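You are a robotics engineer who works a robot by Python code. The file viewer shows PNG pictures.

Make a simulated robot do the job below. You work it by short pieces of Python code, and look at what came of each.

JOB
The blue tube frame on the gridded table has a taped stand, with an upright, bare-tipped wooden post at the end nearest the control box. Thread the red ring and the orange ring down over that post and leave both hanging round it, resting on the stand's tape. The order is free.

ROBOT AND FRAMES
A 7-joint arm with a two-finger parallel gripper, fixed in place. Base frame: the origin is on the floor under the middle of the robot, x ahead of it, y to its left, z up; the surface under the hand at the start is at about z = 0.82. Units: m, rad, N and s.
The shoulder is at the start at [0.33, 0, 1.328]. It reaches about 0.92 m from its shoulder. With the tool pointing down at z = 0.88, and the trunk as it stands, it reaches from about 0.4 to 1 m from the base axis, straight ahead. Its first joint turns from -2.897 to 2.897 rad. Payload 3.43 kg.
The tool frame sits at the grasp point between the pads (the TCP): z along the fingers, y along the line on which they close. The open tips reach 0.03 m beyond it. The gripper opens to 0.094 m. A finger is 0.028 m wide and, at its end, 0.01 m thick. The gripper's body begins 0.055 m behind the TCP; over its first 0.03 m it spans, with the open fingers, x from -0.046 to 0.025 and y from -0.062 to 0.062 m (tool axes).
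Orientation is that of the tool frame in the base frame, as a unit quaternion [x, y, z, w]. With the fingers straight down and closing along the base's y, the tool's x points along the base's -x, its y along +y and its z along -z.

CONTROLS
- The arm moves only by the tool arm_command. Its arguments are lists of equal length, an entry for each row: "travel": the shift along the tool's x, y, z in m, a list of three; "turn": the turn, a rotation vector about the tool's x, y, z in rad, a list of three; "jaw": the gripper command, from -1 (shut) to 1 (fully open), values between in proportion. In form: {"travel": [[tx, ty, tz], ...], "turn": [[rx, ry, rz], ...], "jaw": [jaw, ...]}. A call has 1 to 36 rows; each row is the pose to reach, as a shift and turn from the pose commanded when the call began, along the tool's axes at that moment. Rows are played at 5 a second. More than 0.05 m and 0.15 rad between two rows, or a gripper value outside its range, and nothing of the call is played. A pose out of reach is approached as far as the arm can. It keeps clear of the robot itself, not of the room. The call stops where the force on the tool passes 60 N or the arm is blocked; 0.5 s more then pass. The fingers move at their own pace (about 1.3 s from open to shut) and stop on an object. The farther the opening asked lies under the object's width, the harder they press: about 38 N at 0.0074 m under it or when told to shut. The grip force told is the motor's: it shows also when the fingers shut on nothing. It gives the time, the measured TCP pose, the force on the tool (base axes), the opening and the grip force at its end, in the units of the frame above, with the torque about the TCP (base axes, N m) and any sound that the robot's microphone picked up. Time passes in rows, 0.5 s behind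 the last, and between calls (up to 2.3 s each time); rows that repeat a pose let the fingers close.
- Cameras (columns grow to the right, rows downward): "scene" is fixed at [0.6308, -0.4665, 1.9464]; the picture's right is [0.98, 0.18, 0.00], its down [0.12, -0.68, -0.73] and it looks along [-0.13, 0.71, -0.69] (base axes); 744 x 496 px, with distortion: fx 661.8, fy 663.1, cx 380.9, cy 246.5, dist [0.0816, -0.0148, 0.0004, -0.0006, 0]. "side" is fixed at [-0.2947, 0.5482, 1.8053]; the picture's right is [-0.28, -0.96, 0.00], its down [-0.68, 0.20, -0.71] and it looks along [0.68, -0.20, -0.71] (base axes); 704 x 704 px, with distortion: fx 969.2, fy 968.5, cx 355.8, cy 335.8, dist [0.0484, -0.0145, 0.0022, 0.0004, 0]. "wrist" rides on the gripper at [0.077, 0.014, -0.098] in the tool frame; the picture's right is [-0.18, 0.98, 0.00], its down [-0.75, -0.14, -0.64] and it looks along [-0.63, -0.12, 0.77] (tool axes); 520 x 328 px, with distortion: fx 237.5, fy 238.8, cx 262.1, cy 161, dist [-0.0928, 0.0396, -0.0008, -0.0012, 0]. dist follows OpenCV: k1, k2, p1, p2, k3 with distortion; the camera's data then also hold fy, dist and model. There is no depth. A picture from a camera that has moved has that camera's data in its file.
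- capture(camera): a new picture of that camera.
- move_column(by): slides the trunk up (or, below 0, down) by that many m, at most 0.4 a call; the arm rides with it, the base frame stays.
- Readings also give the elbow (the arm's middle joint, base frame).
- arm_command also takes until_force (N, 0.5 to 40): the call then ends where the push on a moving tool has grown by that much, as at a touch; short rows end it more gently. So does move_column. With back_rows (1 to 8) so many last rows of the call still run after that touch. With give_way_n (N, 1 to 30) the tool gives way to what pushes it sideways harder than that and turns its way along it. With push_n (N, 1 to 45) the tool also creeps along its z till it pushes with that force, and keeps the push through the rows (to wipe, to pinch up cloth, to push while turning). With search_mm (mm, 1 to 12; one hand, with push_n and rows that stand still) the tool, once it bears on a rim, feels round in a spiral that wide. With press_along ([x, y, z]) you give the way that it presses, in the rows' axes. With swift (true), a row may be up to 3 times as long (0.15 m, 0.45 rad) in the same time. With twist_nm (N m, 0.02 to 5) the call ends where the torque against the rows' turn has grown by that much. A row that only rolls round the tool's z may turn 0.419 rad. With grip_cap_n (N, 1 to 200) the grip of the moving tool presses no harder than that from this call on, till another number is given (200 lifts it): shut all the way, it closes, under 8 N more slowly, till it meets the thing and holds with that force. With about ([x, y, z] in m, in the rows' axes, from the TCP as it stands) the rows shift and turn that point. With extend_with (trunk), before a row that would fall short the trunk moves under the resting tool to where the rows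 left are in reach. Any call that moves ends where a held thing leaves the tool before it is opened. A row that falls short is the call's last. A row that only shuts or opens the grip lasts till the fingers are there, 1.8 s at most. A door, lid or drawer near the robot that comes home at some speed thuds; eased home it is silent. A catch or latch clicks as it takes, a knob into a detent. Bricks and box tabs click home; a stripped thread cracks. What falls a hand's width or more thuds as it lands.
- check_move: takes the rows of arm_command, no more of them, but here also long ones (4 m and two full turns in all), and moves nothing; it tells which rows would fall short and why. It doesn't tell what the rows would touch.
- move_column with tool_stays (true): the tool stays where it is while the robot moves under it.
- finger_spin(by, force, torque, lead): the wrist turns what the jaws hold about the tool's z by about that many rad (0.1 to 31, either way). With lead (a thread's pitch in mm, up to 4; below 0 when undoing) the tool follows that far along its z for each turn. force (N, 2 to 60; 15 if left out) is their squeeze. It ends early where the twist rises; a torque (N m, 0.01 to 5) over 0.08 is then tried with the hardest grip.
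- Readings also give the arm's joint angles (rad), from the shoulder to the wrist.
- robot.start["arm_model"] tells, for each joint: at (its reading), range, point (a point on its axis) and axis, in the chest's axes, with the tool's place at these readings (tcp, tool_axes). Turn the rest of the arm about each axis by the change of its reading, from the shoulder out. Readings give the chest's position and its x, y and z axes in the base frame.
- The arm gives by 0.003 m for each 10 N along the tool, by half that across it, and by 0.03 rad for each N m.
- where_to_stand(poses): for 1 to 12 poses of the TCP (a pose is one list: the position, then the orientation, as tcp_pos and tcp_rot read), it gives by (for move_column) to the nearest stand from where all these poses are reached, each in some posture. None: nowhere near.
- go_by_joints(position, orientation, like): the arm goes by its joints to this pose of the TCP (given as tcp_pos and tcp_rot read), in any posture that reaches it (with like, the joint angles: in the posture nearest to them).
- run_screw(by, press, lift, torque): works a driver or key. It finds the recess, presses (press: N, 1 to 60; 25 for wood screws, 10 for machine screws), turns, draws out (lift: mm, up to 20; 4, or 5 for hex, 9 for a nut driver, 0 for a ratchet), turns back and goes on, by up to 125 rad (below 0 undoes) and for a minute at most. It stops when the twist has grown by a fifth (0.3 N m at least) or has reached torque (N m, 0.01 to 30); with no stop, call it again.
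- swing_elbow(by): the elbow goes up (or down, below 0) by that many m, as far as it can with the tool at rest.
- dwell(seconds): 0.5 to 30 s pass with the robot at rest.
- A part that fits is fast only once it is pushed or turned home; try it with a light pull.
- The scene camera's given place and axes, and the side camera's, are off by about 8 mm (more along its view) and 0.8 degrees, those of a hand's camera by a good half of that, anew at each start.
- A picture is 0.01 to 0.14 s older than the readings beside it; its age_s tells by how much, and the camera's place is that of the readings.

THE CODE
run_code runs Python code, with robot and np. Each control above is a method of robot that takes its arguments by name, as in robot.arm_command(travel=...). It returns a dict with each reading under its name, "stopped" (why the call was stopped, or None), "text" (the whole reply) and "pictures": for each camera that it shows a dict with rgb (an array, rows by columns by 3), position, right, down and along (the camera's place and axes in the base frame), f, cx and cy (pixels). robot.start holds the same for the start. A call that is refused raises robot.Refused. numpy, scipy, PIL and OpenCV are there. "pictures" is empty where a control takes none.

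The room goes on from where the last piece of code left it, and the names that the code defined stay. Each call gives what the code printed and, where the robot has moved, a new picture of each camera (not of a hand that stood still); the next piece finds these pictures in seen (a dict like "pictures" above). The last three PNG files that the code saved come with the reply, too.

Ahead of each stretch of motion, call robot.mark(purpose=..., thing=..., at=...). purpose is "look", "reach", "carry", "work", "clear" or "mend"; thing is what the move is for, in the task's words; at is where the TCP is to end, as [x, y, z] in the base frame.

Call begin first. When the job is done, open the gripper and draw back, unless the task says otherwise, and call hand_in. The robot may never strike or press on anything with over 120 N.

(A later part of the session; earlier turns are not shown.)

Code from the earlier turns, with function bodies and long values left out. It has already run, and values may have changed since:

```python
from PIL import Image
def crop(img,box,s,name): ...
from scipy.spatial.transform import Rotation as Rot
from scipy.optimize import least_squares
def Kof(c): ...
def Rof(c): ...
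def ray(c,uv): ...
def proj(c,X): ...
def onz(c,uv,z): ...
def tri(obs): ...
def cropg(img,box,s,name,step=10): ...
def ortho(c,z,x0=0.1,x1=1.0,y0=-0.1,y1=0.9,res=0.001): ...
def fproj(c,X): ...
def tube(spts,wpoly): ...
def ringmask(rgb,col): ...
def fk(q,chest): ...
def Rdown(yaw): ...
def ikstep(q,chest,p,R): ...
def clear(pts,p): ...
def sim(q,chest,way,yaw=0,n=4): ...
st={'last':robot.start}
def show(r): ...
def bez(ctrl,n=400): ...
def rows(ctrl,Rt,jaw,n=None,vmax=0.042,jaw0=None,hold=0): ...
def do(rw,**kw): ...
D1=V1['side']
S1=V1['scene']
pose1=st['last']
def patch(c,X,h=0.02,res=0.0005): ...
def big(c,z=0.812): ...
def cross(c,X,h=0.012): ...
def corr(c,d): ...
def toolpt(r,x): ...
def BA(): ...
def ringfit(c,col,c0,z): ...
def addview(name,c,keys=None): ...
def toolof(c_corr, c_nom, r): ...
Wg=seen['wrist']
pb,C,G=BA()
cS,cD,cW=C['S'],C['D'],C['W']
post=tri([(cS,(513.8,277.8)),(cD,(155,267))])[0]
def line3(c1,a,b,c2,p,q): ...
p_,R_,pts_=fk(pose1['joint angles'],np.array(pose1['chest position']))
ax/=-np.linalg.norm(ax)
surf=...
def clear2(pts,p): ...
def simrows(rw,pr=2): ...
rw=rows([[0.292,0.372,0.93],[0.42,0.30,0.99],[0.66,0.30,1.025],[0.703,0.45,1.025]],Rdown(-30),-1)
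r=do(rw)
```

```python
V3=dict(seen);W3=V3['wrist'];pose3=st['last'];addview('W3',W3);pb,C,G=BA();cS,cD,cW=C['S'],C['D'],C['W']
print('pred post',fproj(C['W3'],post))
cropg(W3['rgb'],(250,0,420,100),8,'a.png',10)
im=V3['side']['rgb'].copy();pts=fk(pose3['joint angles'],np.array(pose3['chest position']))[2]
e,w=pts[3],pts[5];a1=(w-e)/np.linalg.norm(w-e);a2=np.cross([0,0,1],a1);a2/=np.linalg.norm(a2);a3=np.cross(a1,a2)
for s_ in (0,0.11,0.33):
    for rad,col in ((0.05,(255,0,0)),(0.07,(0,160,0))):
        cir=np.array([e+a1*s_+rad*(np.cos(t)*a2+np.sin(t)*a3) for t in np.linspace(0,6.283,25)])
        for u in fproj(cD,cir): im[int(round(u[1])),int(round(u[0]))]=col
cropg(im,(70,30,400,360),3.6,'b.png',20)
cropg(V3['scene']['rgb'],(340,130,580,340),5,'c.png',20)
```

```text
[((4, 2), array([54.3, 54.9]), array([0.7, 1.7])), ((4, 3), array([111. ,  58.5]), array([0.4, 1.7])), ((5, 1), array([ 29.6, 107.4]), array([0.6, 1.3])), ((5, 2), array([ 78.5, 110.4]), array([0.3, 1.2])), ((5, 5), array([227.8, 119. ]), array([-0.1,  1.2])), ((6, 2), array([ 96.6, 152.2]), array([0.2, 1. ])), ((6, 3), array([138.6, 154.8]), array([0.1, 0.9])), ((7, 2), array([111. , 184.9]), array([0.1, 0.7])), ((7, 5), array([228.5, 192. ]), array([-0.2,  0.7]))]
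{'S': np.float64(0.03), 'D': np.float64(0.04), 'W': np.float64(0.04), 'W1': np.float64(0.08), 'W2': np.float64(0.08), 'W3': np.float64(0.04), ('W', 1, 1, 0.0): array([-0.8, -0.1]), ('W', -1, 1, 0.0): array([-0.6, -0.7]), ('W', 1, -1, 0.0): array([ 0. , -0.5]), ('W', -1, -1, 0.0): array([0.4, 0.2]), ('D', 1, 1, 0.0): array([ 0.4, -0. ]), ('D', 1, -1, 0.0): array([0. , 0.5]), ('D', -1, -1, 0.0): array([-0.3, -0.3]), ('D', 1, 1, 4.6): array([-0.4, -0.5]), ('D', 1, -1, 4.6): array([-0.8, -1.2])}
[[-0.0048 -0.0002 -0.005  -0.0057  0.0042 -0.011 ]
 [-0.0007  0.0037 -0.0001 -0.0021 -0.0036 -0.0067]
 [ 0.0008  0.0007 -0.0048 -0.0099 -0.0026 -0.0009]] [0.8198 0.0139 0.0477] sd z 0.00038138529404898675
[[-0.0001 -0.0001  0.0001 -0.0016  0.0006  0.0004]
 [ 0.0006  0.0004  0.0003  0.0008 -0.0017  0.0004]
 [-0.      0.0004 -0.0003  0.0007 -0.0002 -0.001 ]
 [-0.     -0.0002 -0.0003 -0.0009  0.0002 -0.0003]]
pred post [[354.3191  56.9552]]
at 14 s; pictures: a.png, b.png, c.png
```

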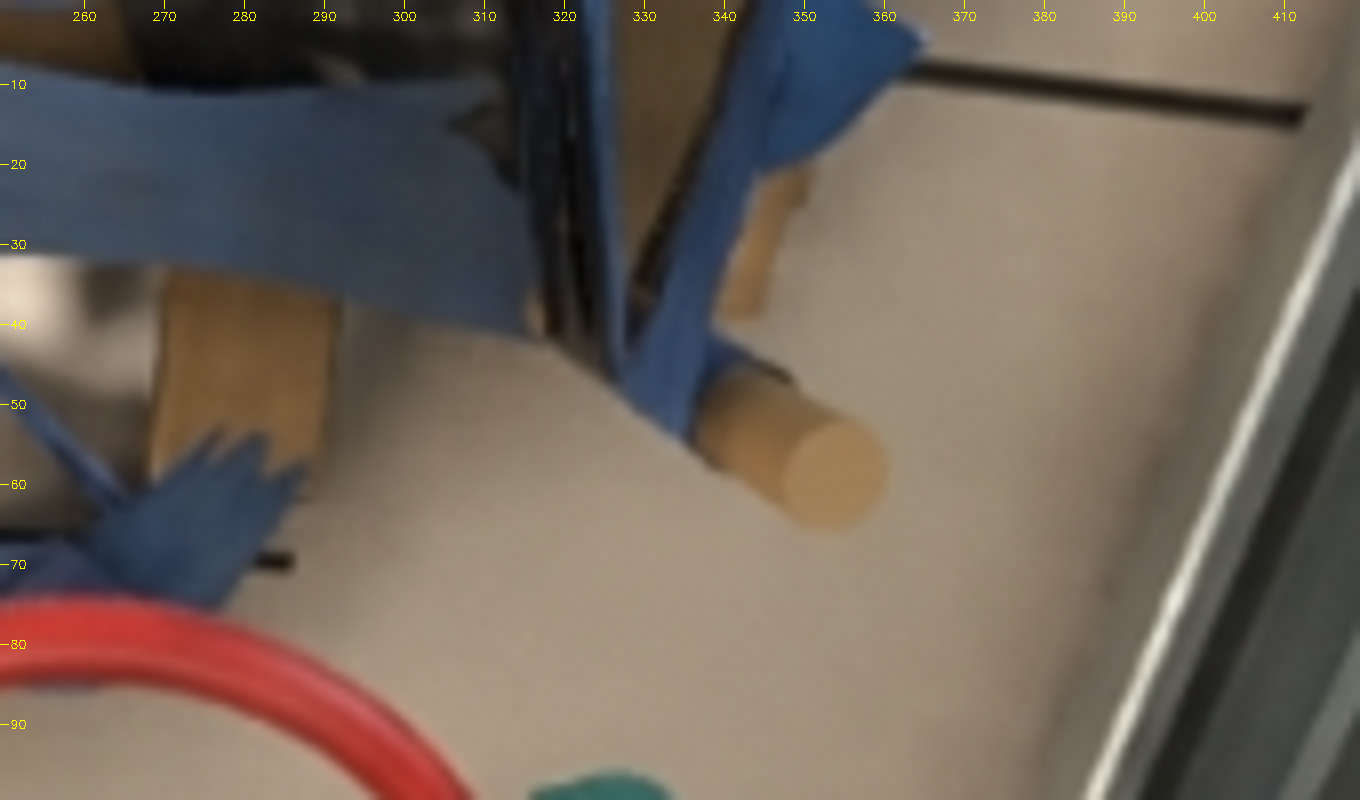

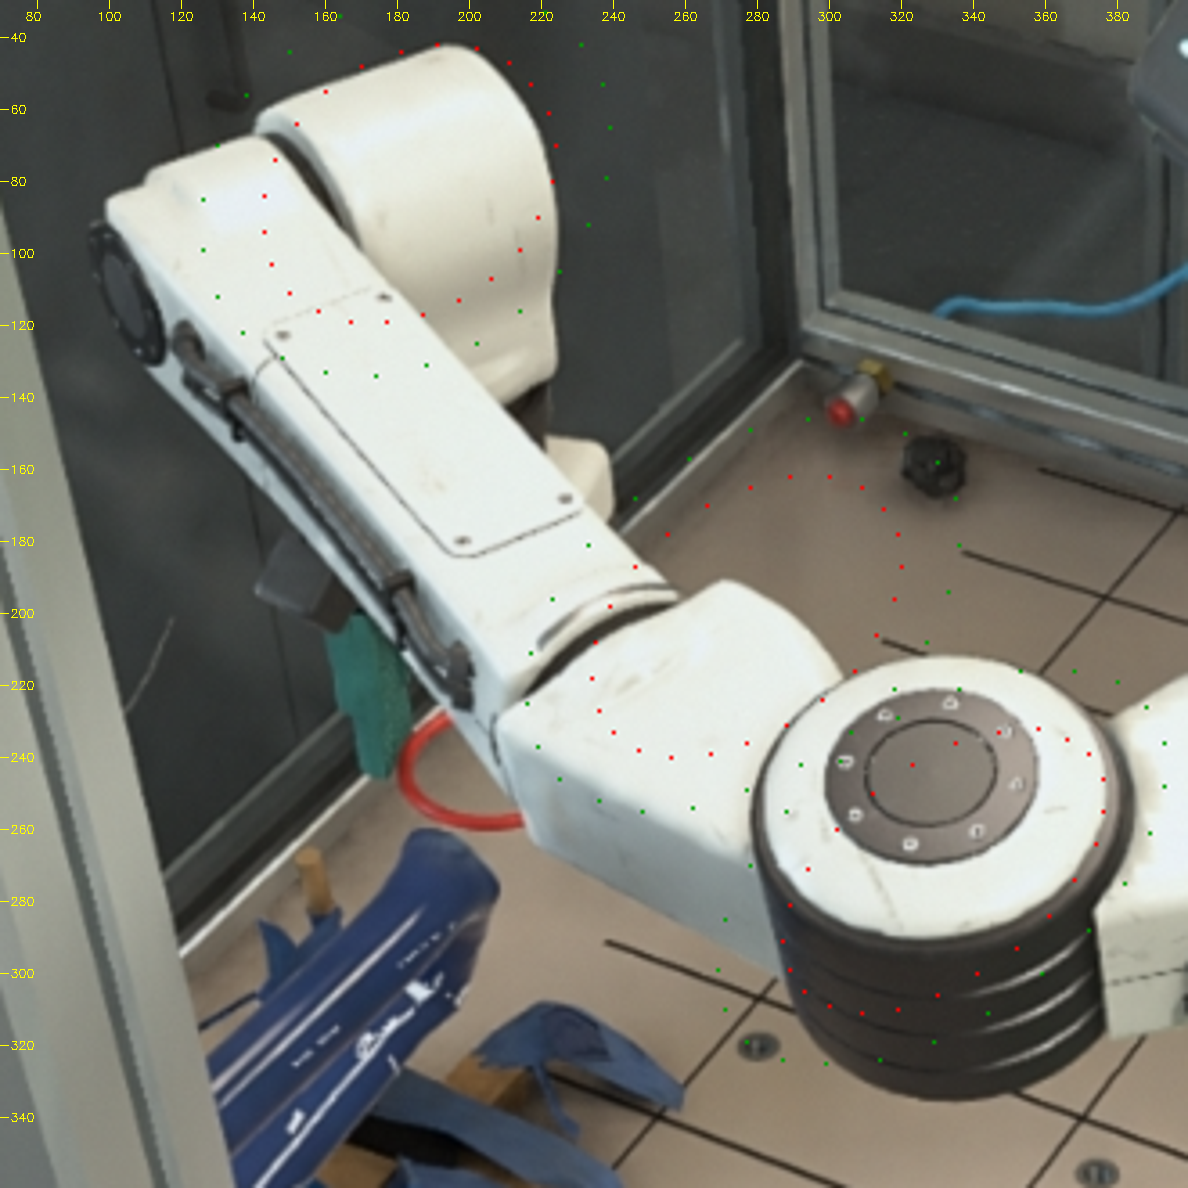

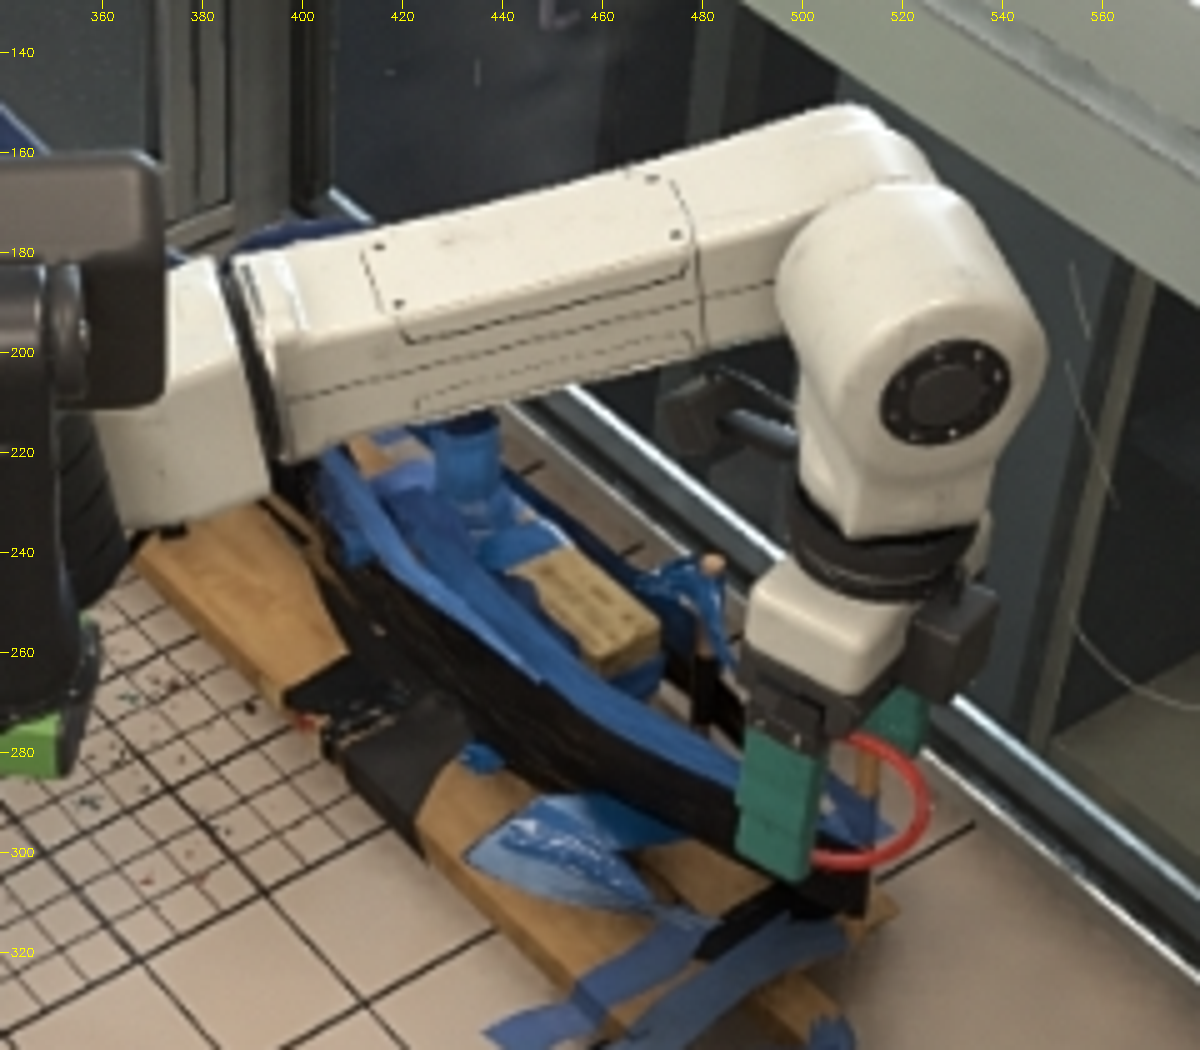

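```python
post,e_=tri([(cS,(513.8,277.8)),(cD,(155,267)),(C['W3'],(353.8,58.8))]);print('post',post,e_)
flap,e_=tri([(cS,(502.3,271)),(cD,(141.5,284.5)),(C['W3'],(365,4.5))]);print('flap',flap,flap-post,e_)
for a,b in [((383,181),(210,229)),((508,151),(100,85))]:
    X,er=tri([(cS,a),(cD,b)]);print(X,er,[(X-e)@a_ for a_ in (a1,a2,a3)])
def clear3(sh,e,w,p):
    a1=(w-e)/np.linalg.norm(w-e);ax=np.cross([0,0,1.],a1);ax/=np.linalg.norm(ax)
    o=(e-sh)-a1*((e-sh)@a1);o/=np.linalg.norm(o)
    cs=np.vstack([np.linspace(sh,e,12),np.linspace(e+o*.01,e+a1*.11+o*.04,6),np.linspace(e+a1*.12+ax*.045,w+ax*.065,12),np.linspace(w,p,8)])
    rs=np.r_[[.075]*12,[.05]*6,[.045]*12,[.07]*8]
    return np.min(np.linalg.norm(cs[:,None]-surf[None],axis=-1)-rs[:,None])
def clear2(pts,p): return clear3(pts[1],pts[3],pts[5],p)
def elb(sh,w,ang):
    L1,L2=0.3729,0.3305;d=np.linalg.norm(w-sh);u=(w-sh)/d;a=(L1**2-L2**2+d*d)/(2*d);h=np.sqrt(max(L1**2-a*a,1e-6))
    l=np.cross([0,0,1.],u);l/=np.linalg.norm(l);up=np.cross(u,l);return sh+a*u+h*(np.cos(np.radians(ang))*l+np.sin(np.radians(ang))*up)
print('now',clear2(pts,np.array(pose3['tcp_pos'])))
for zs in (1.2274,1.30,1.35):
  sh=np.array([0.3308,0,zs])
  for p in ([0.701,0.451,1.026],[0.705,0.533,1.01],[0.705,0.533,0.95],[0.62,0.37,0.97],[0.523,0.325,0.85]):
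    p=np.array(p);w_=p+[0,0,.205]
    print(zs,p,round(np.linalg.norm(w_-sh),3),[(a,float(elb(sh,w_,a)[2].round(2)),float(round(clear3(sh,elb(sh,w_,a),w_,p),3))) for a in (-70,-45,-15,15,30,45,60)])
```

```text
post [0.7203 0.5219 0.9574] [np.float64(0.00027330167507696947), np.float64(0.00016457562526254235), np.float64(0.00018367180117415347)]
flap [0.6967 0.5439 0.9519] [-0.0236  0.0221 -0.0055] [np.float64(0.0006389317001296904), np.float64(0.00035972082533836244), np.float64(0.0005014998459474427)]
[0.4548 0.4715 1.2134] [np.float64(0.0012354543424894274), np.float64(0.0012354543424895983)] [np.float64(0.09543916790448219), np.float64(0.08368479997891637), np.float64(0.01462321911627161)]
[0.6726 0.5418 1.2572] [np.float64(0.001840442019082316), np.float64(0.0018404420190826108)] [np.float64(0.32785101669416555), np.float64(0.09550432098479965), np.float64(0.027181712155601202)]
now 0.01296925259583337
1.2274 [0.701 0.451 1.026] 0.583 [(-70, 1.05, 0.069), (-45, 1.09, 0.026), (-15, 1.18, 0.011), (15, 1.28, 0.054), (30, 1.33, 0.085), (45, 1.37, 0.113), (60, 1.4, 0.136)]
1.2274 [0.705 0.533 1.01 ] 0.651 [(-70, 1.1, 0.043), (-45, 1.13, 0.015), (-15, 1.19, 0.006), (15, 1.26, 0.041), (30, 1.29, 0.06), (45, 1.31, 0.08), (60, 1.34, 0.1)]
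1.2274 [0.705 0.533 0.95 ] 0.655 [(-70, 1.07, 0.052), (-45, 1.1, 0.021), (-15, 1.16, -0.006), (15, 1.22, 0.019), (30, 1.25, 0.036), (45, 1.28, 0.055), (60, 1.3, 0.075)]
1.2274 [0.62 0.37 0.97] 0.473 [(-70, 0.96, 0.07), (-45, 1.02, 0.046), (-15, 1.13, 0.019), (15, 1.26, 0.033), (30, 1.33, 0.055), (45, 1.38, 0.08), (60, 1.42, 0.09)]
1.2274 [0.523 0.325 0.85 ] 0.415 [(-70, 0.88, 0.077), (-45, 0.94, 0.073), (-15, 1.06, 0.069), (15, 1.19, 0.049), (30, 1.25, 0.045), (45, 1.31, 0.042), (60, 1.35, 0.047)]
1.3 [0.701 0.451 1.026] 0.588 [(-70, 1.08, 0.07), (-45, 1.13, 0.034), (-15, 1.21, 0.023), (15, 1.31, 0.071), (30, 1.36, 0.101), (45, 1.4, 0.127), (60, 1.43, 0.146)]
1.3 [0.705 0.533 1.01 ] 0.657 [(-70, 1.14, 0.048), (-45, 1.17, 0.028), (-15, 1.22, 0.022), (15, 1.29, 0.057), (30, 1.32, 0.076), (45, 1.34, 0.096), (60, 1.36, 0.108)]
1.3 [0.705 0.533 0.95 ] 0.667 [(-70, 1.12, 0.048), (-45, 1.15, 0.023), (-15, 1.19, 0.01), (15, 1.25, 0.037), (30, 1.28, 0.052), (45, 1.3, 0.069), (60, 1.32, 0.085)]
1.3 [0.62 0.37 0.97] 0.486 [(-70, 1.0, 0.07), (-45, 1.06, 0.048), (-15, 1.17, 0.027), (15, 1.29, 0.04), (30, 1.35, 0.063), (45, 1.4, 0.087), (60, 1.44, 0.096)]
1.3 [0.523 0.325 0.85 ] 0.45 [(-70, 0.95, 0.078), (-45, 1.0, 0.073), (-15, 1.1, 0.068), (15, 1.22, 0.049), (30, 1.27, 0.044), (45, 1.32, 0.039), (60, 1.35, 0.046)]
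1.35 [0.701 0.451 1.026] 0.595 [(-70, 1.11, 0.074), (-45, 1.16, 0.046), (-15, 1.24, 0.035), (15, 1.33, 0.084), (30, 1.38, 0.112), (45, 1.41, 0.136), (60, 1.44, 0.153)]
1.35 [0.705 0.533 1.01 ] 0.665 [(-70, 1.17, 0.057), (-45, 1.2, 0.04), (-15, 1.25, 0.037), (15, 1.31, 0.071), (30, 1.33, 0.088), (45, 1.36, 0.105), (60, 1.37, 0.108)]
1.35 [0.705 0.533 0.95 ] 0.68 [(-70, 1.17, 0.053), (-45, 1.19, 0.038), (-15, 1.22, 0.031), (15, 1.27, 0.053), (30, 1.29, 0.065), (45, 1.31, 0.079), (60, 1.32, 0.091)]
1.35 [0.62 0.37 0.97] 0.501 [(-70, 1.04, 0.071), (-45, 1.09, 0.051), (-15, 1.19, 0.034), (15, 1.31, 0.047), (30, 1.37, 0.069), (45, 1.42, 0.092), (60, 1.45, 0.099)]
1.35 [0.523 0.325 0.85 ] 0.479 [(-70, 0.99, 0.079), (-45, 1.04, 0.073), (-15, 1.13, 0.068), (15, 1.24, 0.051), (30, 1.28, 0.044), (45, 1.33, 0.039), (60, 1.36, 0.048)]
at 14 s; pictures: none, as the robot has not moved
```

```python
robot.mark(purpose='carry',thing='red ring',at=[0.705,0.533,0.955])
r=robot.swing_elbow(by=0.2);st['last']=r;print(r['text'])
print(clear2(fk(r['joint angles'],np.array(r['chest position']))[2],np.array(r['tcp_pos'])))
rw=rows([[0.704,0.515,1.024],[0.705,0.533,1.003]],Rdown(-30),-1,n=5)
print(simrows(rw,1),robot.check_move(**rw)['text'])
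```

```text
clock: 14.5
tcp_pos: [0.7012, 0.4507, 1.0267]
tcp_rot: [0.259, 0.966, 0.0, 0.001]
force: [-0.3, 0.0, 0.4]
moment: [0.0, 0.01, 0.0]
gripper_width: 0.0732
grip_force: 15.0
joint angles: [-1.518, 1.436, 1.346, 1.206, -1.365, -1.73, 0.866]
elbow: [0.3838, 0.368, 1.1847]
out of reach, approached as far as the arm can: row 1
trunk travel left (down, up): [-0.422, 0.188]
chest position: [0.3308, 0.0006, 1.2274]
chest axes: [[1.0, 0.0, -0.0002], [0.0, 1.0, -0.0002], [0.0002, 0.0002, 1.0]]
0.013197588486095951
0 [0.702 0.46  1.026] elbow [0.387 0.367 1.188] [-1.52  1.44  1.34  1.17 -1.36 -1.73  0.9 ] 0.011
1 [0.703 0.483 1.024] elbow [0.396 0.366 1.191] [-1.49  1.45  1.34  1.07 -1.36 -1.71  0.97] 0.009
2 [0.704 0.506 1.019] elbow [0.407 0.364 1.194] [-1.46  1.46  1.34  0.96 -1.35 -1.69  1.05] 0.008
3 [0.705 0.526 1.009] elbow [0.419 0.361 1.194] [-1.43  1.46  1.35  0.84 -1.33 -1.66  1.13] 0.008
4 [0.705 0.533 1.003] elbow [0.424 0.36  1.192] [-1.42  1.45  1.35  0.8  -1.33 -1.65  1.16] 0.007
0.006841410323494473 every row is in reach
at 15 s; pictures: scene, wrist, side
```

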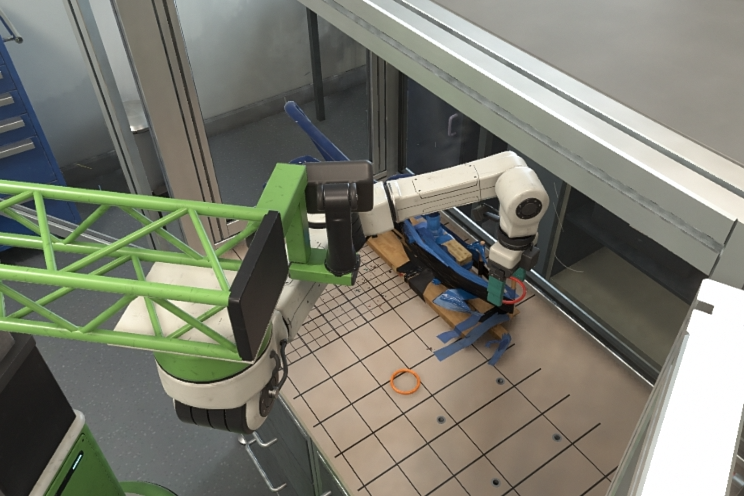

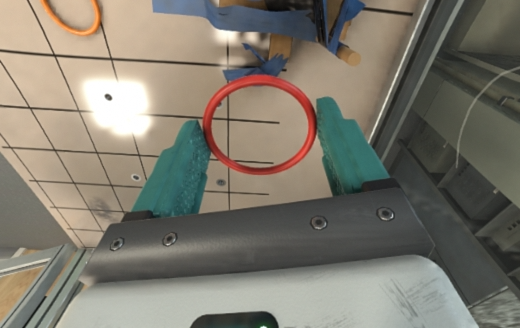

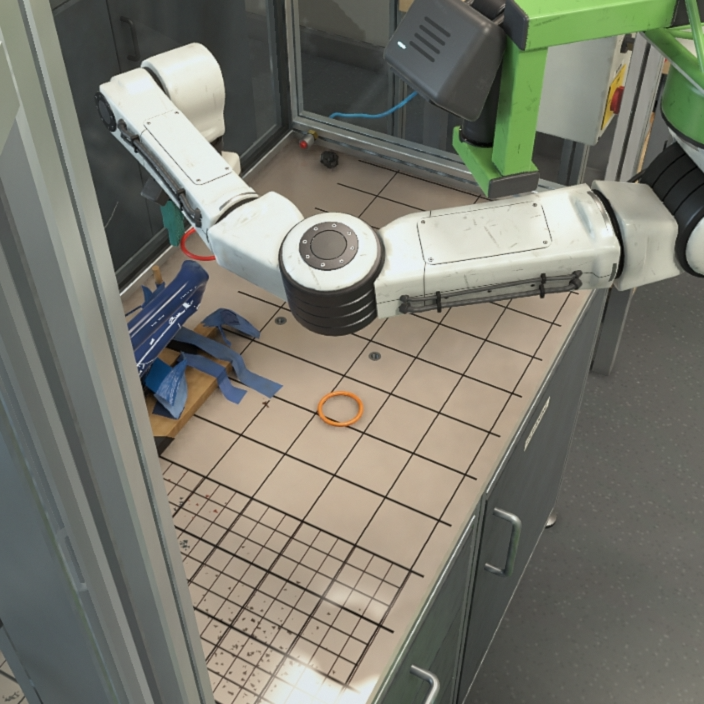

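```python
sh=np.array([0.3308,0,1.372])
for p in ([0.701,0.451,1.026],[0.705,0.533,1.01],[0.705,0.533,0.945]):
    p=np.array(p);w_=p+[0,0,.205];print(p,round(np.linalg.norm(w_-sh),3),[(a,float(round(clear3(sh,elb(sh,w_,a),w_,p),3))) for a in (-45,-30,-15,0)])
r=robot.move_column(by=0.145,tool_stays=True);st['last']=r;print(r['text'])
print(clear2(fk(r['joint angles'],np.array(r['chest position']))[2],np.array(r['tcp_pos'])))
rw=rows([[0.704,0.515,1.024],[0.705,0.533,1.003]],Rdown(-30),-1,n=5)
m=simrows(rw,1);c=robot.check_move(**rw)['text'];print(m,c)
if r['stopped'] is None and m>0.028 and 'every row' in c:
    r=do(rw);print(clear2(fk(r['joint angles'],np.array(r['chest position']))[2],np.array(r['tcp_pos'])))
```

```text
[0.701 0.451 1.026] 0.6 [(-45, 0.052), (-30, 0.041), (-15, 0.04), (0, 0.057)]
[0.705 0.533 1.01 ] 0.67 [(-45, 0.047), (-30, 0.042), (-15, 0.046), (0, 0.058)]
[0.705 0.533 0.945] 0.688 [(-45, 0.047), (-30, 0.045), (-15, 0.044), (0, 0.051)]
clock: 17.4
tcp_pos: [0.7039, 0.4491, 1.0238]
tcp_rot: [0.259, 0.966, -0.001, 0.001]
force: [0.4, 0.3, -0.1]
moment: [-0.03, -0.02, 0.01]
gripper_width: 0.0732
grip_force: 14.7
joint angles: [-1.508, 1.243, 1.461, 1.119, -1.23, -1.522, 0.922]
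elbow: [0.3865, 0.3484, 1.2565]
trunk travel left (down, up): [-0.567, 0.043]
chest position: [0.3304, 0.0015, 1.3719]
chest axes: [[1.0, 0.0, -0.0002], [0.0, 1.0, -0.0002], [0.0002, 0.0002, 1.0]]
0.04135281363233352
0 [0.704 0.458 1.024] elbow [0.393 0.351 1.258] [-1.5   1.25  1.46  1.09 -1.23 -1.52  0.95] 0.041
1 [0.704 0.482 1.022] elbow [0.403 0.35  1.262] [-1.47  1.26  1.44  0.98 -1.24 -1.5   1.02] 0.04
2 [0.704 0.505 1.018] elbow [0.416 0.348 1.266] [-1.43  1.27  1.42  0.85 -1.25 -1.48  1.11] 0.041
3 [0.705 0.526 1.009] elbow [0.434 0.344 1.267] [-1.38  1.27  1.41  0.7  -1.25 -1.44  1.21] 0.045
4 [0.705 0.533 1.003] elbow [0.443 0.341 1.267] [-1.36  1.27  1.4   0.64 -1.25 -1.43  1.24] 0.047
0.04002195884516506 every row is in reach
{'stopped': None, 'clock': 18.9, 'tcp_pos': [0.7046, 0.5345, 1.003], 'tcp_rot': [0.258, 0.966, 0.003, -0.001], 'force': [0.4, 0.7, 0.3], 'gripper_width': 0.0732, 'grip_force': 14.8, 'joint angles': [-1.356, 1.26, 1.374, 0.637, -1.225, -1.433, 1.246], 'elbow': [0.4402, 0.3364, 1.2661], 'chest position': [0.3304, 0.0015, 1.3718]}
0.04567787865519486
at 19 s; pictures: scene, wrist, side
```

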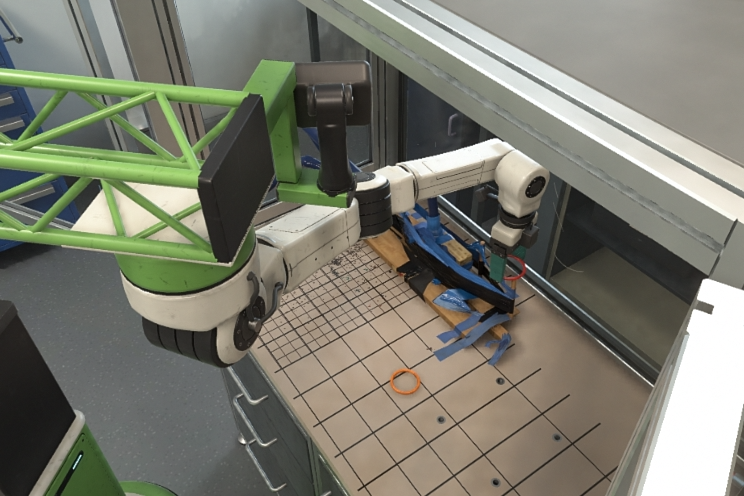

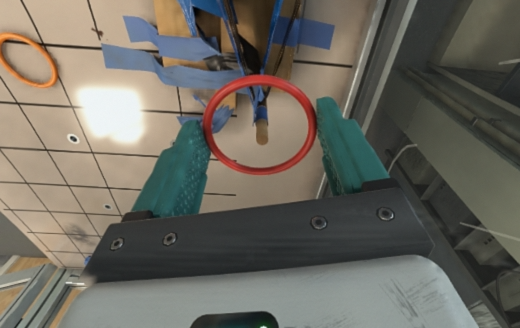

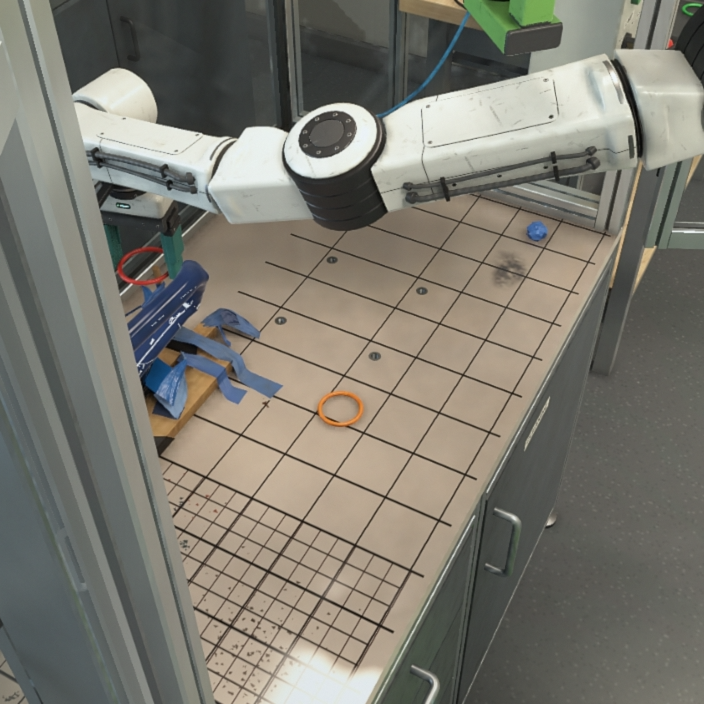

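```python
V4=dict(seen);W4=V4['wrist'];pose4=st['last'];addview('W4',W4);pb,C,G=BA();cS,cD,cW=C['S'],C['D'],C['W']
print(fproj(C['W4'],[post,flap]))
p4,R4=toolof(C['W4'],W4,pose4);print(p4)
print(ringfit(C['W4'],'red',p4[:2],p4[2]-0.027))
cropg(W4['rgb'],(160,0,340,190),6.5,'a.png',10)
ims=[ortho(c,0.92,0.62,0.78,0.46,0.62,0.0003) for c in (C['W4'],C['W3'],cS)]
Image.fromarray(np.hstack(ims)).save('b.png')
cropg(V4['scene']['rgb'],(460,230,550,330),10,'c.png',10)
```

```text
[((4, 2), array([ 17.3, 103. ]), array([-0.4,  0.3])), ((4, 3), array([ 71.7, 106.4]), array([-0.4,  0.2])), ((5, 2), array([ 46.3, 149.7]), array([-0.5,  0.2])), ((5, 3), array([ 92. , 152.3]), array([-0.4,  0.2])), ((6, 2), array([ 67.8, 185.1]), array([-0.5,  0.2])), ((6, 3), array([107.9, 187.5]), array([-0.4,  0.1])), ((7, 2), array([ 84.8, 213.1]), array([-0.4,  0.3]))]
{'S': np.float64(0.03), 'D': np.float64(0.04), 'W': np.float64(0.04), 'W1': np.float64(0.08), 'W2': np.float64(0.08), 'W3': np.float64(0.04), 'W4': np.float64(0.03), ('W', 1, 1, 0.0): array([-0.8, -0.1]), ('W', -1, 1, 0.0): array([-0.6, -0.7]), ('W', 1, -1, 0.0): array([ 0. , -0.5]), ('W', -1, -1, 0.0): array([0.4, 0.2]), ('D', 1, 1, 0.0): array([ 0.4, -0. ]), ('D', 1, -1, 0.0): array([0. , 0.5]), ('D', -1, -1, 0.0): array([-0.3, -0.3]), ('D', 1, 1, 4.6): array([-0.4, -0.5]), ('D', 1, -1, 4.6): array([-0.8, -1.2])}
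[[-0.0052 -0.0001 -0.0048 -0.0058  0.0039 -0.0112]
 [-0.0009  0.0036  0.     -0.002  -0.0039 -0.0069]
 [ 0.0008  0.0007 -0.0048 -0.0101 -0.0026 -0.0012]] [0.8199 0.0139 0.0477] sd z 0.00038017846422691435
[[-0.0001 -0.0001  0.0001 -0.0014  0.0008  0.0004]
 [ 0.0005  0.0004  0.0003  0.0008 -0.0016  0.0005]
 [-0.      0.0004 -0.0003  0.0008 -0.0002 -0.001 ]
 [-0.0001 -0.0002 -0.0002 -0.0007  0.0005 -0.0002]
 [ 0.0001 -0.0001 -0.     -0.0004 -0.0006 -0.    ]]
[[261.8372 139.4326]
 [263.868   96.0179]]
[0.7046 0.5347 1.0029]
(array([0.7051, 0.5327, 0.0341]), np.float64(0.0057))
at 19 s; pictures: a.png, b.png, c.png
```

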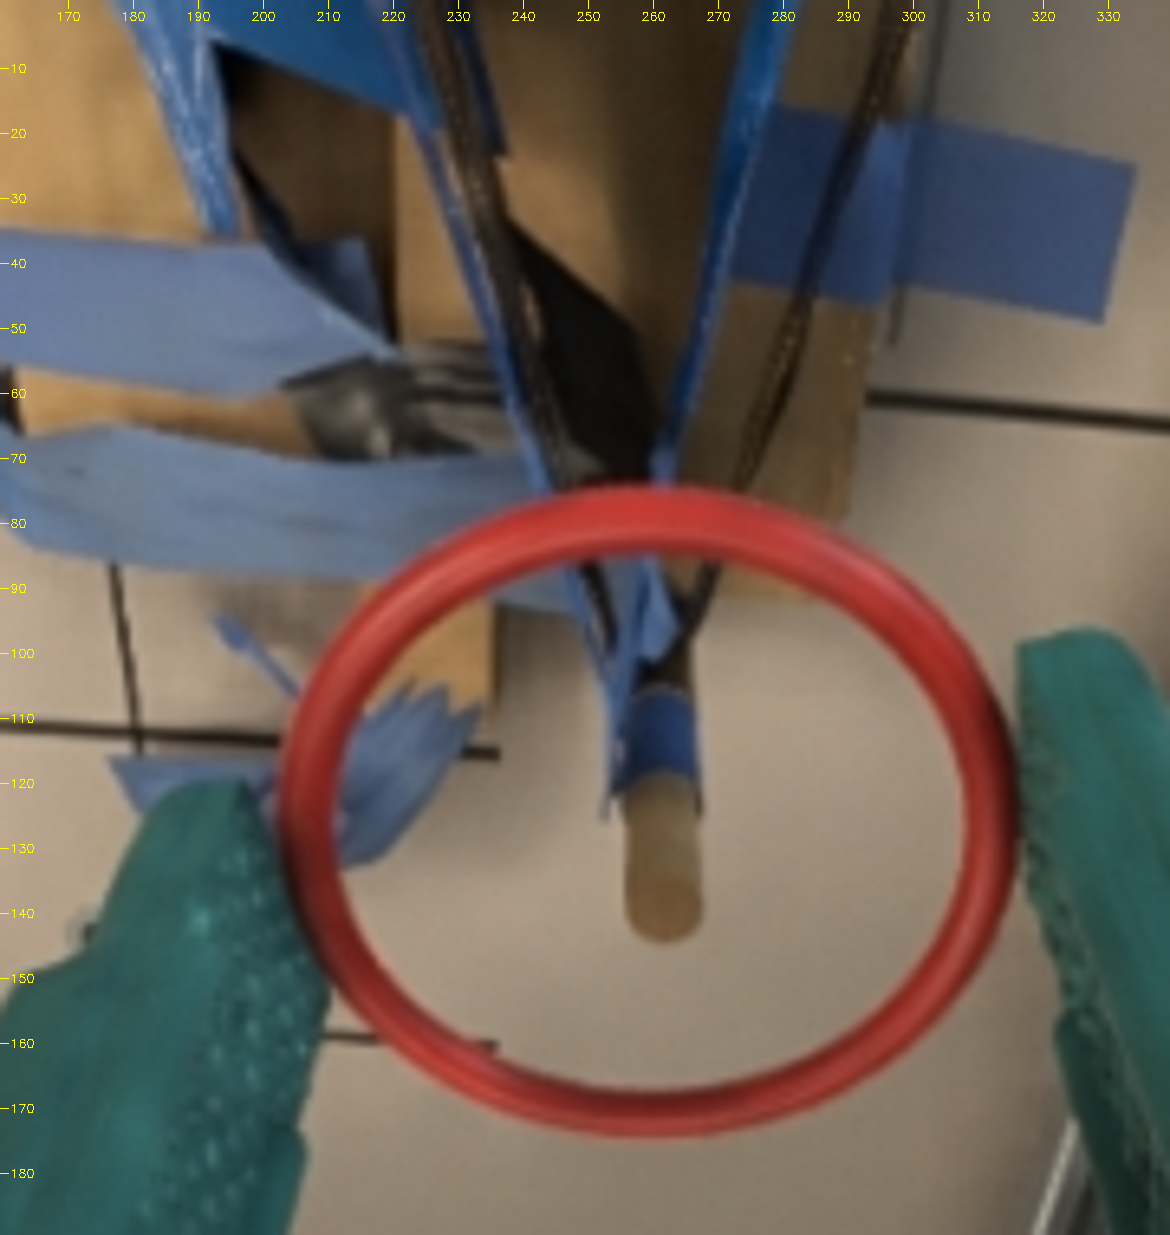

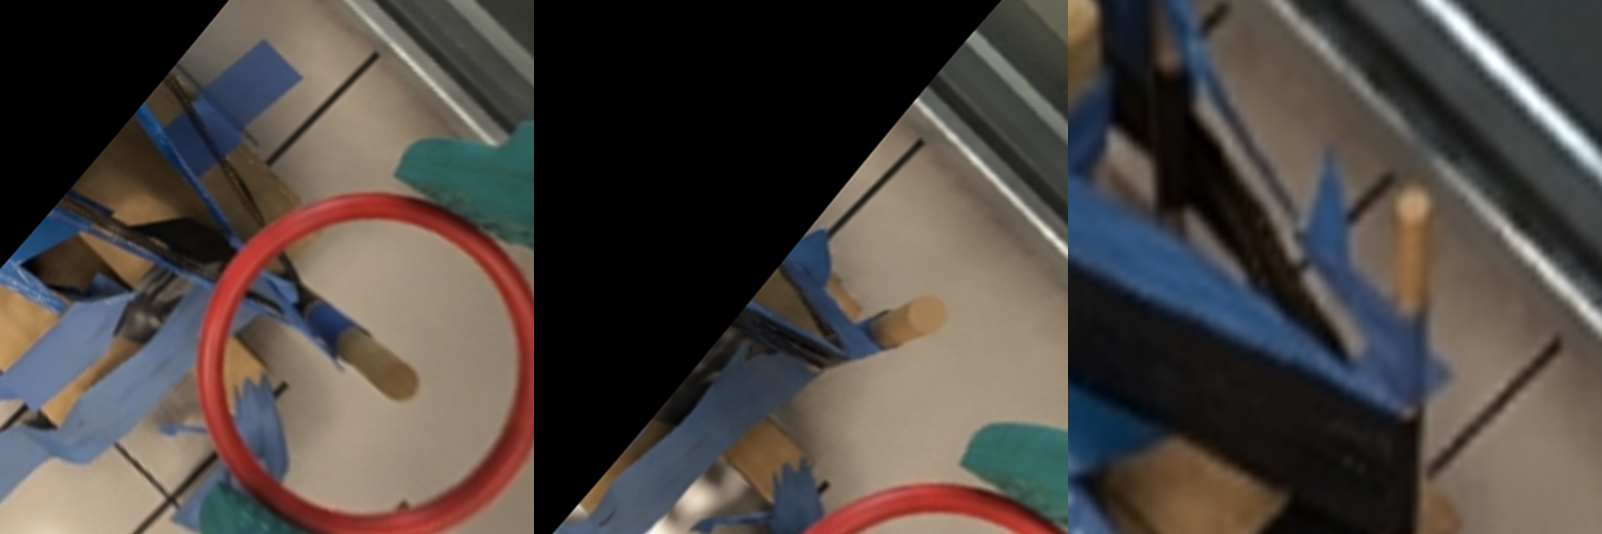

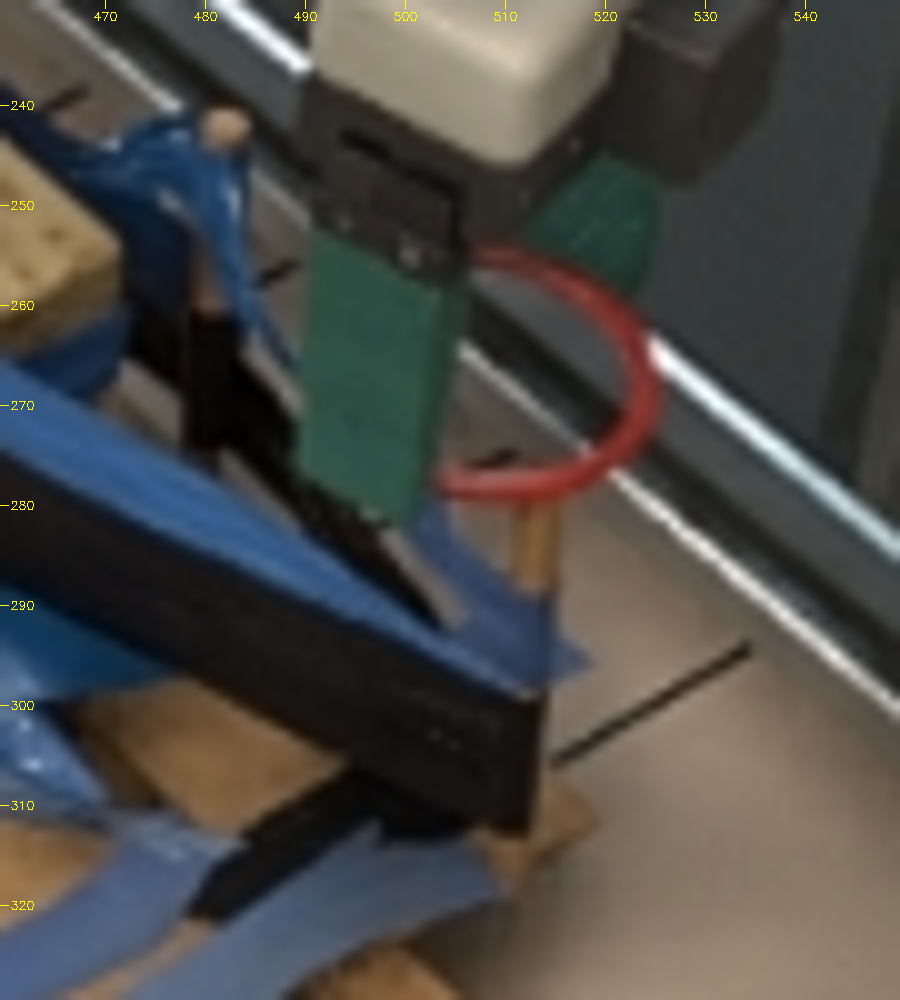

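```python
def curve(c1,spts,c2,wpoly):
    wp=np.array(wpoly,float); ww=np.concatenate([np.linspace(wp[i],wp[i+1],60) for i in range(len(wp)-1)]);out=[]
    for s in spts:
        r=[tri([(c1,s),(c2,w)]) for w in ww]; i=np.argmin([x[1][0] for x in r]); X=r[i][0];out.append(X)
        print(s,ww[i].round(1),X,'rel post (tool axes)',(Rdown(-30).inv().apply(X-post)*1000).round(1),round(r[i][1][0],4))
    return np.array(out)
post,e_=tri([(cS,(513.8,277.8)),(cD,(155,267)),(C['W3'],(353.8,58.8)),(C['W4'],(261.7,139.2))]);print(post,e_)
print('flap',(Rdown(-30).inv().apply(flap-post)*1000).round(1))
print('front');FB=curve(cS,[(470,269.5),(480,276),(490,282.5),(500,290),(504,293)],C['W4'],[(212,-25),(220,0),(232,40),(243,73),(252,100),(254,115)])
print('back');BB=curve(cS,[(486,261),(491,268),(497,277),(500,277),(504.5,283),(510,288),(514,290),(519,296)],C['W4'],[(284,-25),(279,0),(271,40),(261,70),(257,95),(254,112),(252.5,125.5),(252,130)])
print('ring',(Rdown(-30).inv().apply(np.array([0.7051,0.5327,0.976])-post)*1000).round(1))
print(robot.check_move(travel=[[0,0,0.03],[0,0,0.05],[0,0,0.06]],turn=[[0,0,0]]*3,jaw=[-1]*3)['text'])
```

```text
[0.7203 0.5217 0.9573] [np.float64(0.0002654664237851668), np.float64(0.0002499433534557999), np.float64(0.0001765716262188696), np.float64(0.0001577334811213229)]
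flap [31.5  7.4  5.4]
front
(470, 269.5) [215.5 -14. ] [0.6291 0.5618 0.9266] rel post (tool axes) [ 99.  -10.9  30.7] 0.0
(480, 276) [228.5  28.5] [0.6519 0.5498 0.9224] rel post (tool axes) [73.2 -9.9 34.9] 0.0001
(490, 282.5) [239.3  61.8] [0.6743 0.5384 0.9178] rel post (tool axes) [48.1 -8.5 39.5] 0.0001
(500, 290) [248.2  88.6] [0.6968 0.5268 0.9106] rel post (tool axes) [22.8 -7.3 46.7] 0.0001
(504, 293) [251.2  97.7] [0.7057 0.5222 0.9077] rel post (tool axes) [12.8 -6.9 49.6] 0.0001
back
(486, 261) [278.5   2.7] [0.6613 0.5862 0.9339] rel post (tool axes) [83.3 26.4 23.4] 0.0001
(491, 268) [272.4  33.2] [0.6735 0.5717 0.9287] rel post (tool axes) [65.5 19.9 28.6] 0.0001
(497, 277) [261.5  68.5] [0.6877 0.5497 0.9255] rel post (tool axes) [42.2  7.9 31.8] 0.0
(500, 277) [258.6  85.3] [0.6935 0.5417 0.9346] rel post (tool axes) [33.2  3.9 22.7] 0.0
(504.5, 283) [255.7 102.2] [0.7038 0.5297 0.9304] rel post (tool axes) [18.2 -1.3 26.9] 0.0
(510, 288) [252.9 122.3] [0.7156 0.5161 0.9314] rel post (tool axes) [ 1.2 -7.2 25.9] 0.0
(514, 290) [252. 130.] [0.7224 0.5107 0.9315] rel post (tool axes) [-7.4 -8.5 25.8] 0.0016
(519, 296) [252. 130.] [0.7313 0.5056 0.919 ] rel post (tool axes) [-17.6  -8.5  38.3] 0.0048
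ring [ 18.6   1.9 -18.7]
every row is in reach
at 19 s; pictures: scene, wrist, side
```

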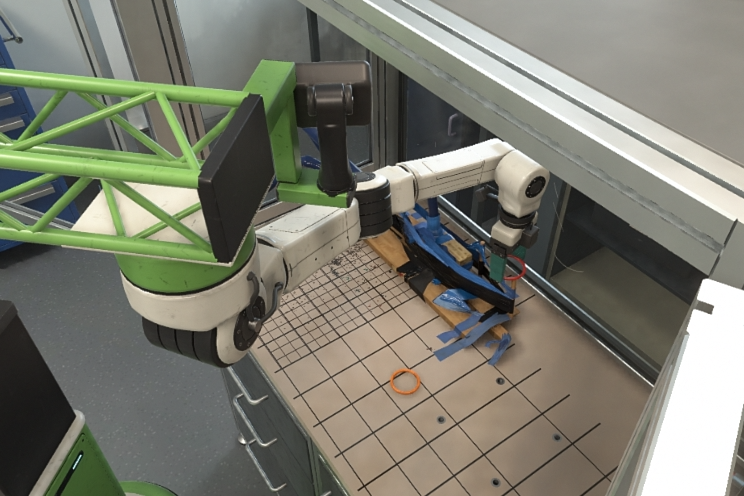

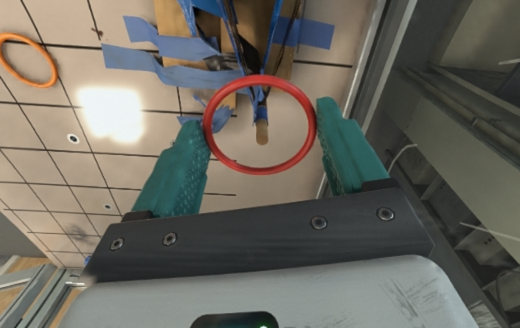

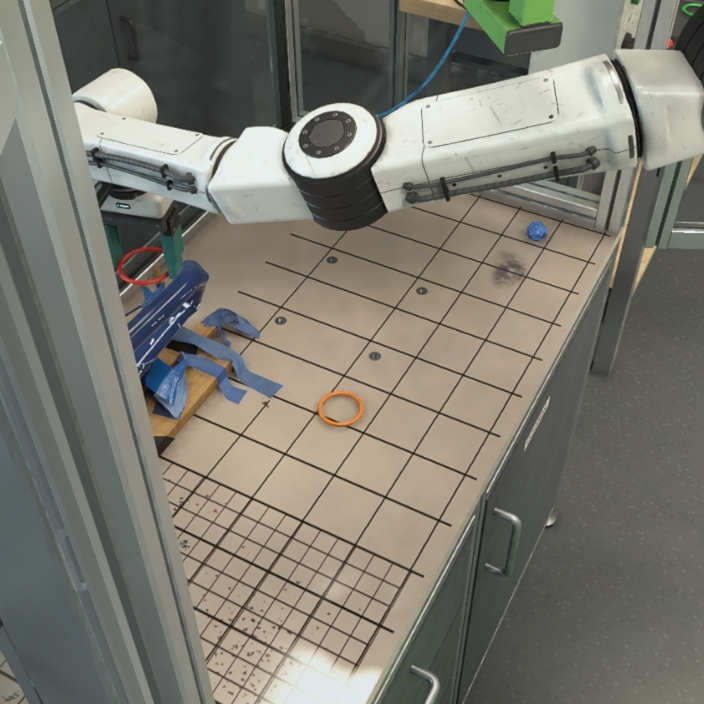

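```python
def rel(ctrl,jaw,n,jaw0=None):
    p0=np.array(st['last']['tcp_pos']);Rc=Rot.from_quat(st['last']['tcp_rot'])
    return rows([p0+Rc.apply(c) for c in ctrl],None,jaw,n=n,jaw0=jaw0)
robot.mark(purpose='carry',thing='red ring',at=[0.702,0.536,0.956])
p0=np.array(st['last']['tcp_pos']);d=Rdown(-30).apply([0.0028,-0.0005,0])
r=do(rows([p0+d+[0,0,-0.015],p0+d+[0,0,-0.03],p0+d+[0,0,-0.0465]],None,-1,n=11),until_force=2.0)
print(r['text'])
```

```text
{'stopped': None, 'clock': 21.6, 'tcp_pos': [0.7013, 0.5341, 0.9577], 'tcp_rot': [0.258, 0.966, 0.002, -0.002], 'force': [0.2, -1.0, 0.7], 'gripper_width': 0.0732, 'grip_force': 14.8, 'joint angles': [-1.306, 1.203, 1.354, 0.511, -1.199, -1.351, 1.314], 'elbow': [0.4563, 0.326, 1.2464], 'chest position': [0.3305, 0.0014, 1.3718]}
clock: 21.6
tcp_pos: [0.7013, 0.5341, 0.9577]
tcp_rot: [0.258, 0.966, 0.002, -0.002]
force: [0.2, -1.0, 0.7]
moment: [0.0, -0.03, -0.02]
gripper_width: 0.0732
grip_force: 14.8
joint angles: [-1.306, 1.203, 1.354, 0.511, -1.199, -1.351, 1.314]
elbow: [0.4563, 0.326, 1.2464]
joints allow a turn about the tool's z of: [1.571, -4.363]
trunk travel left (down, up): [-0.567, 0.043]
chest position: [0.3305, 0.0014, 1.3718]
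chest axes: [[1.0, 0.0, -0.0002], [0.0, 1.0, -0.0002], [0.0002, 0.0002, 1.0]]
at 22 s; pictures: scene, wrist, side
```

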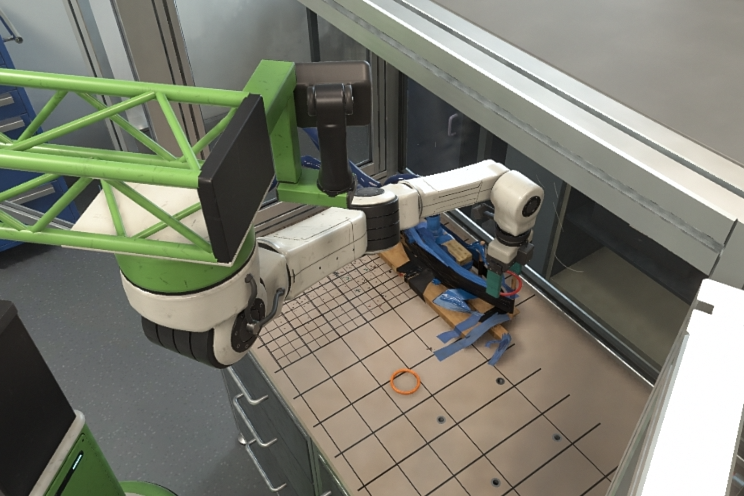

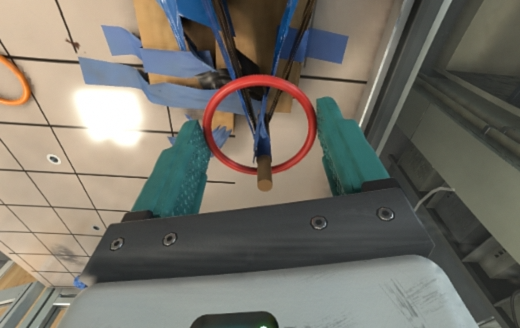

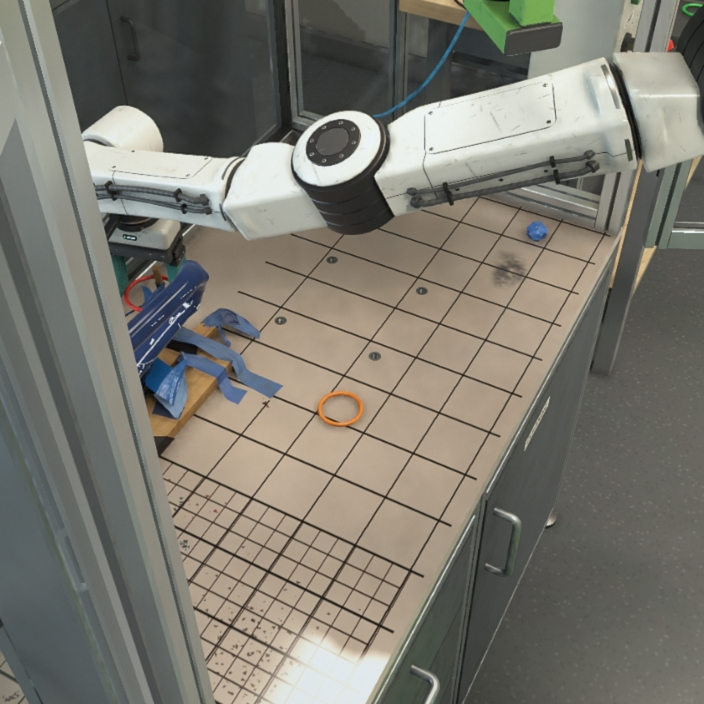

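```python
V5=dict(seen);W5=V5['wrist'];pose5=st['last']
def camfix(c):
    cc=corr(c,pb[12:18]);XX=[];UU=[]
    for k,X in G.items():
        uv0=fproj(cc,X)[0]
        if not(5<uv0[0]<515 and 5<uv0[1]<323): continue
        uv=cross(cc,X)
        if uv is not None: XX.append(X);UU.append(uv)
    if not XX: return cc
    s=least_squares(lambda d:np.r_[(fproj(corr(cc,d),np.array(XX))-UU).ravel()/0.2,d/np.array([.001]*3+[.003]*3)],np.zeros(6),x_scale=.01,loss='soft_l1')
    print('n',len(XX),s.x);return corr(cc,s.x)
c5=camfix(W5);p5,R5=toolof(c5,W5,pose5);print(p5,fproj(c5,post))
rr=ringfit(c5,'red',p5[:2],p5[2]-0.027);print(rr,(Rdown(-30).inv().apply(np.r_[rr[0][:2],p5[2]-.027]-post)*1000).round(1))
for w_ in (Wg,W4,W5):
    m=ringmask(w_['rgb'],'red');m[:,:195]=0;m[:,330:]=0;m[:60]=0;yy,xx=np.nonzero(m);print(yy[(yy<95)&(abs(xx-245)<10)].mean(),yy[(yy>150)&(abs(xx-240)<10)].mean())
cropg(W5['rgb'],(170,40,350,210),6.5,'a.png',10)
cropg(V5['scene']['rgb'],(460,230,550,330),10,'b.png',10)
cropg(V5['side']['rgb'],(100,220,250,340),7,'c.png',10)
```

```text
n 6 [ 0.     -0.0003 -0.0003 -0.0011 -0.0006  0.0002]
[0.701  0.5345 0.9577] [[264.7824 186.3409]]
(array([0.7014, 0.5336, 0.0336]), np.float64(0.0053)) [22.3  0.8 26.6]
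81.61363636363636 167.06
81.38317757009345 167.2751677852349
81.42424242424242 167.34782608695653
at 22 s; pictures: a.png, b.png, c.png
```

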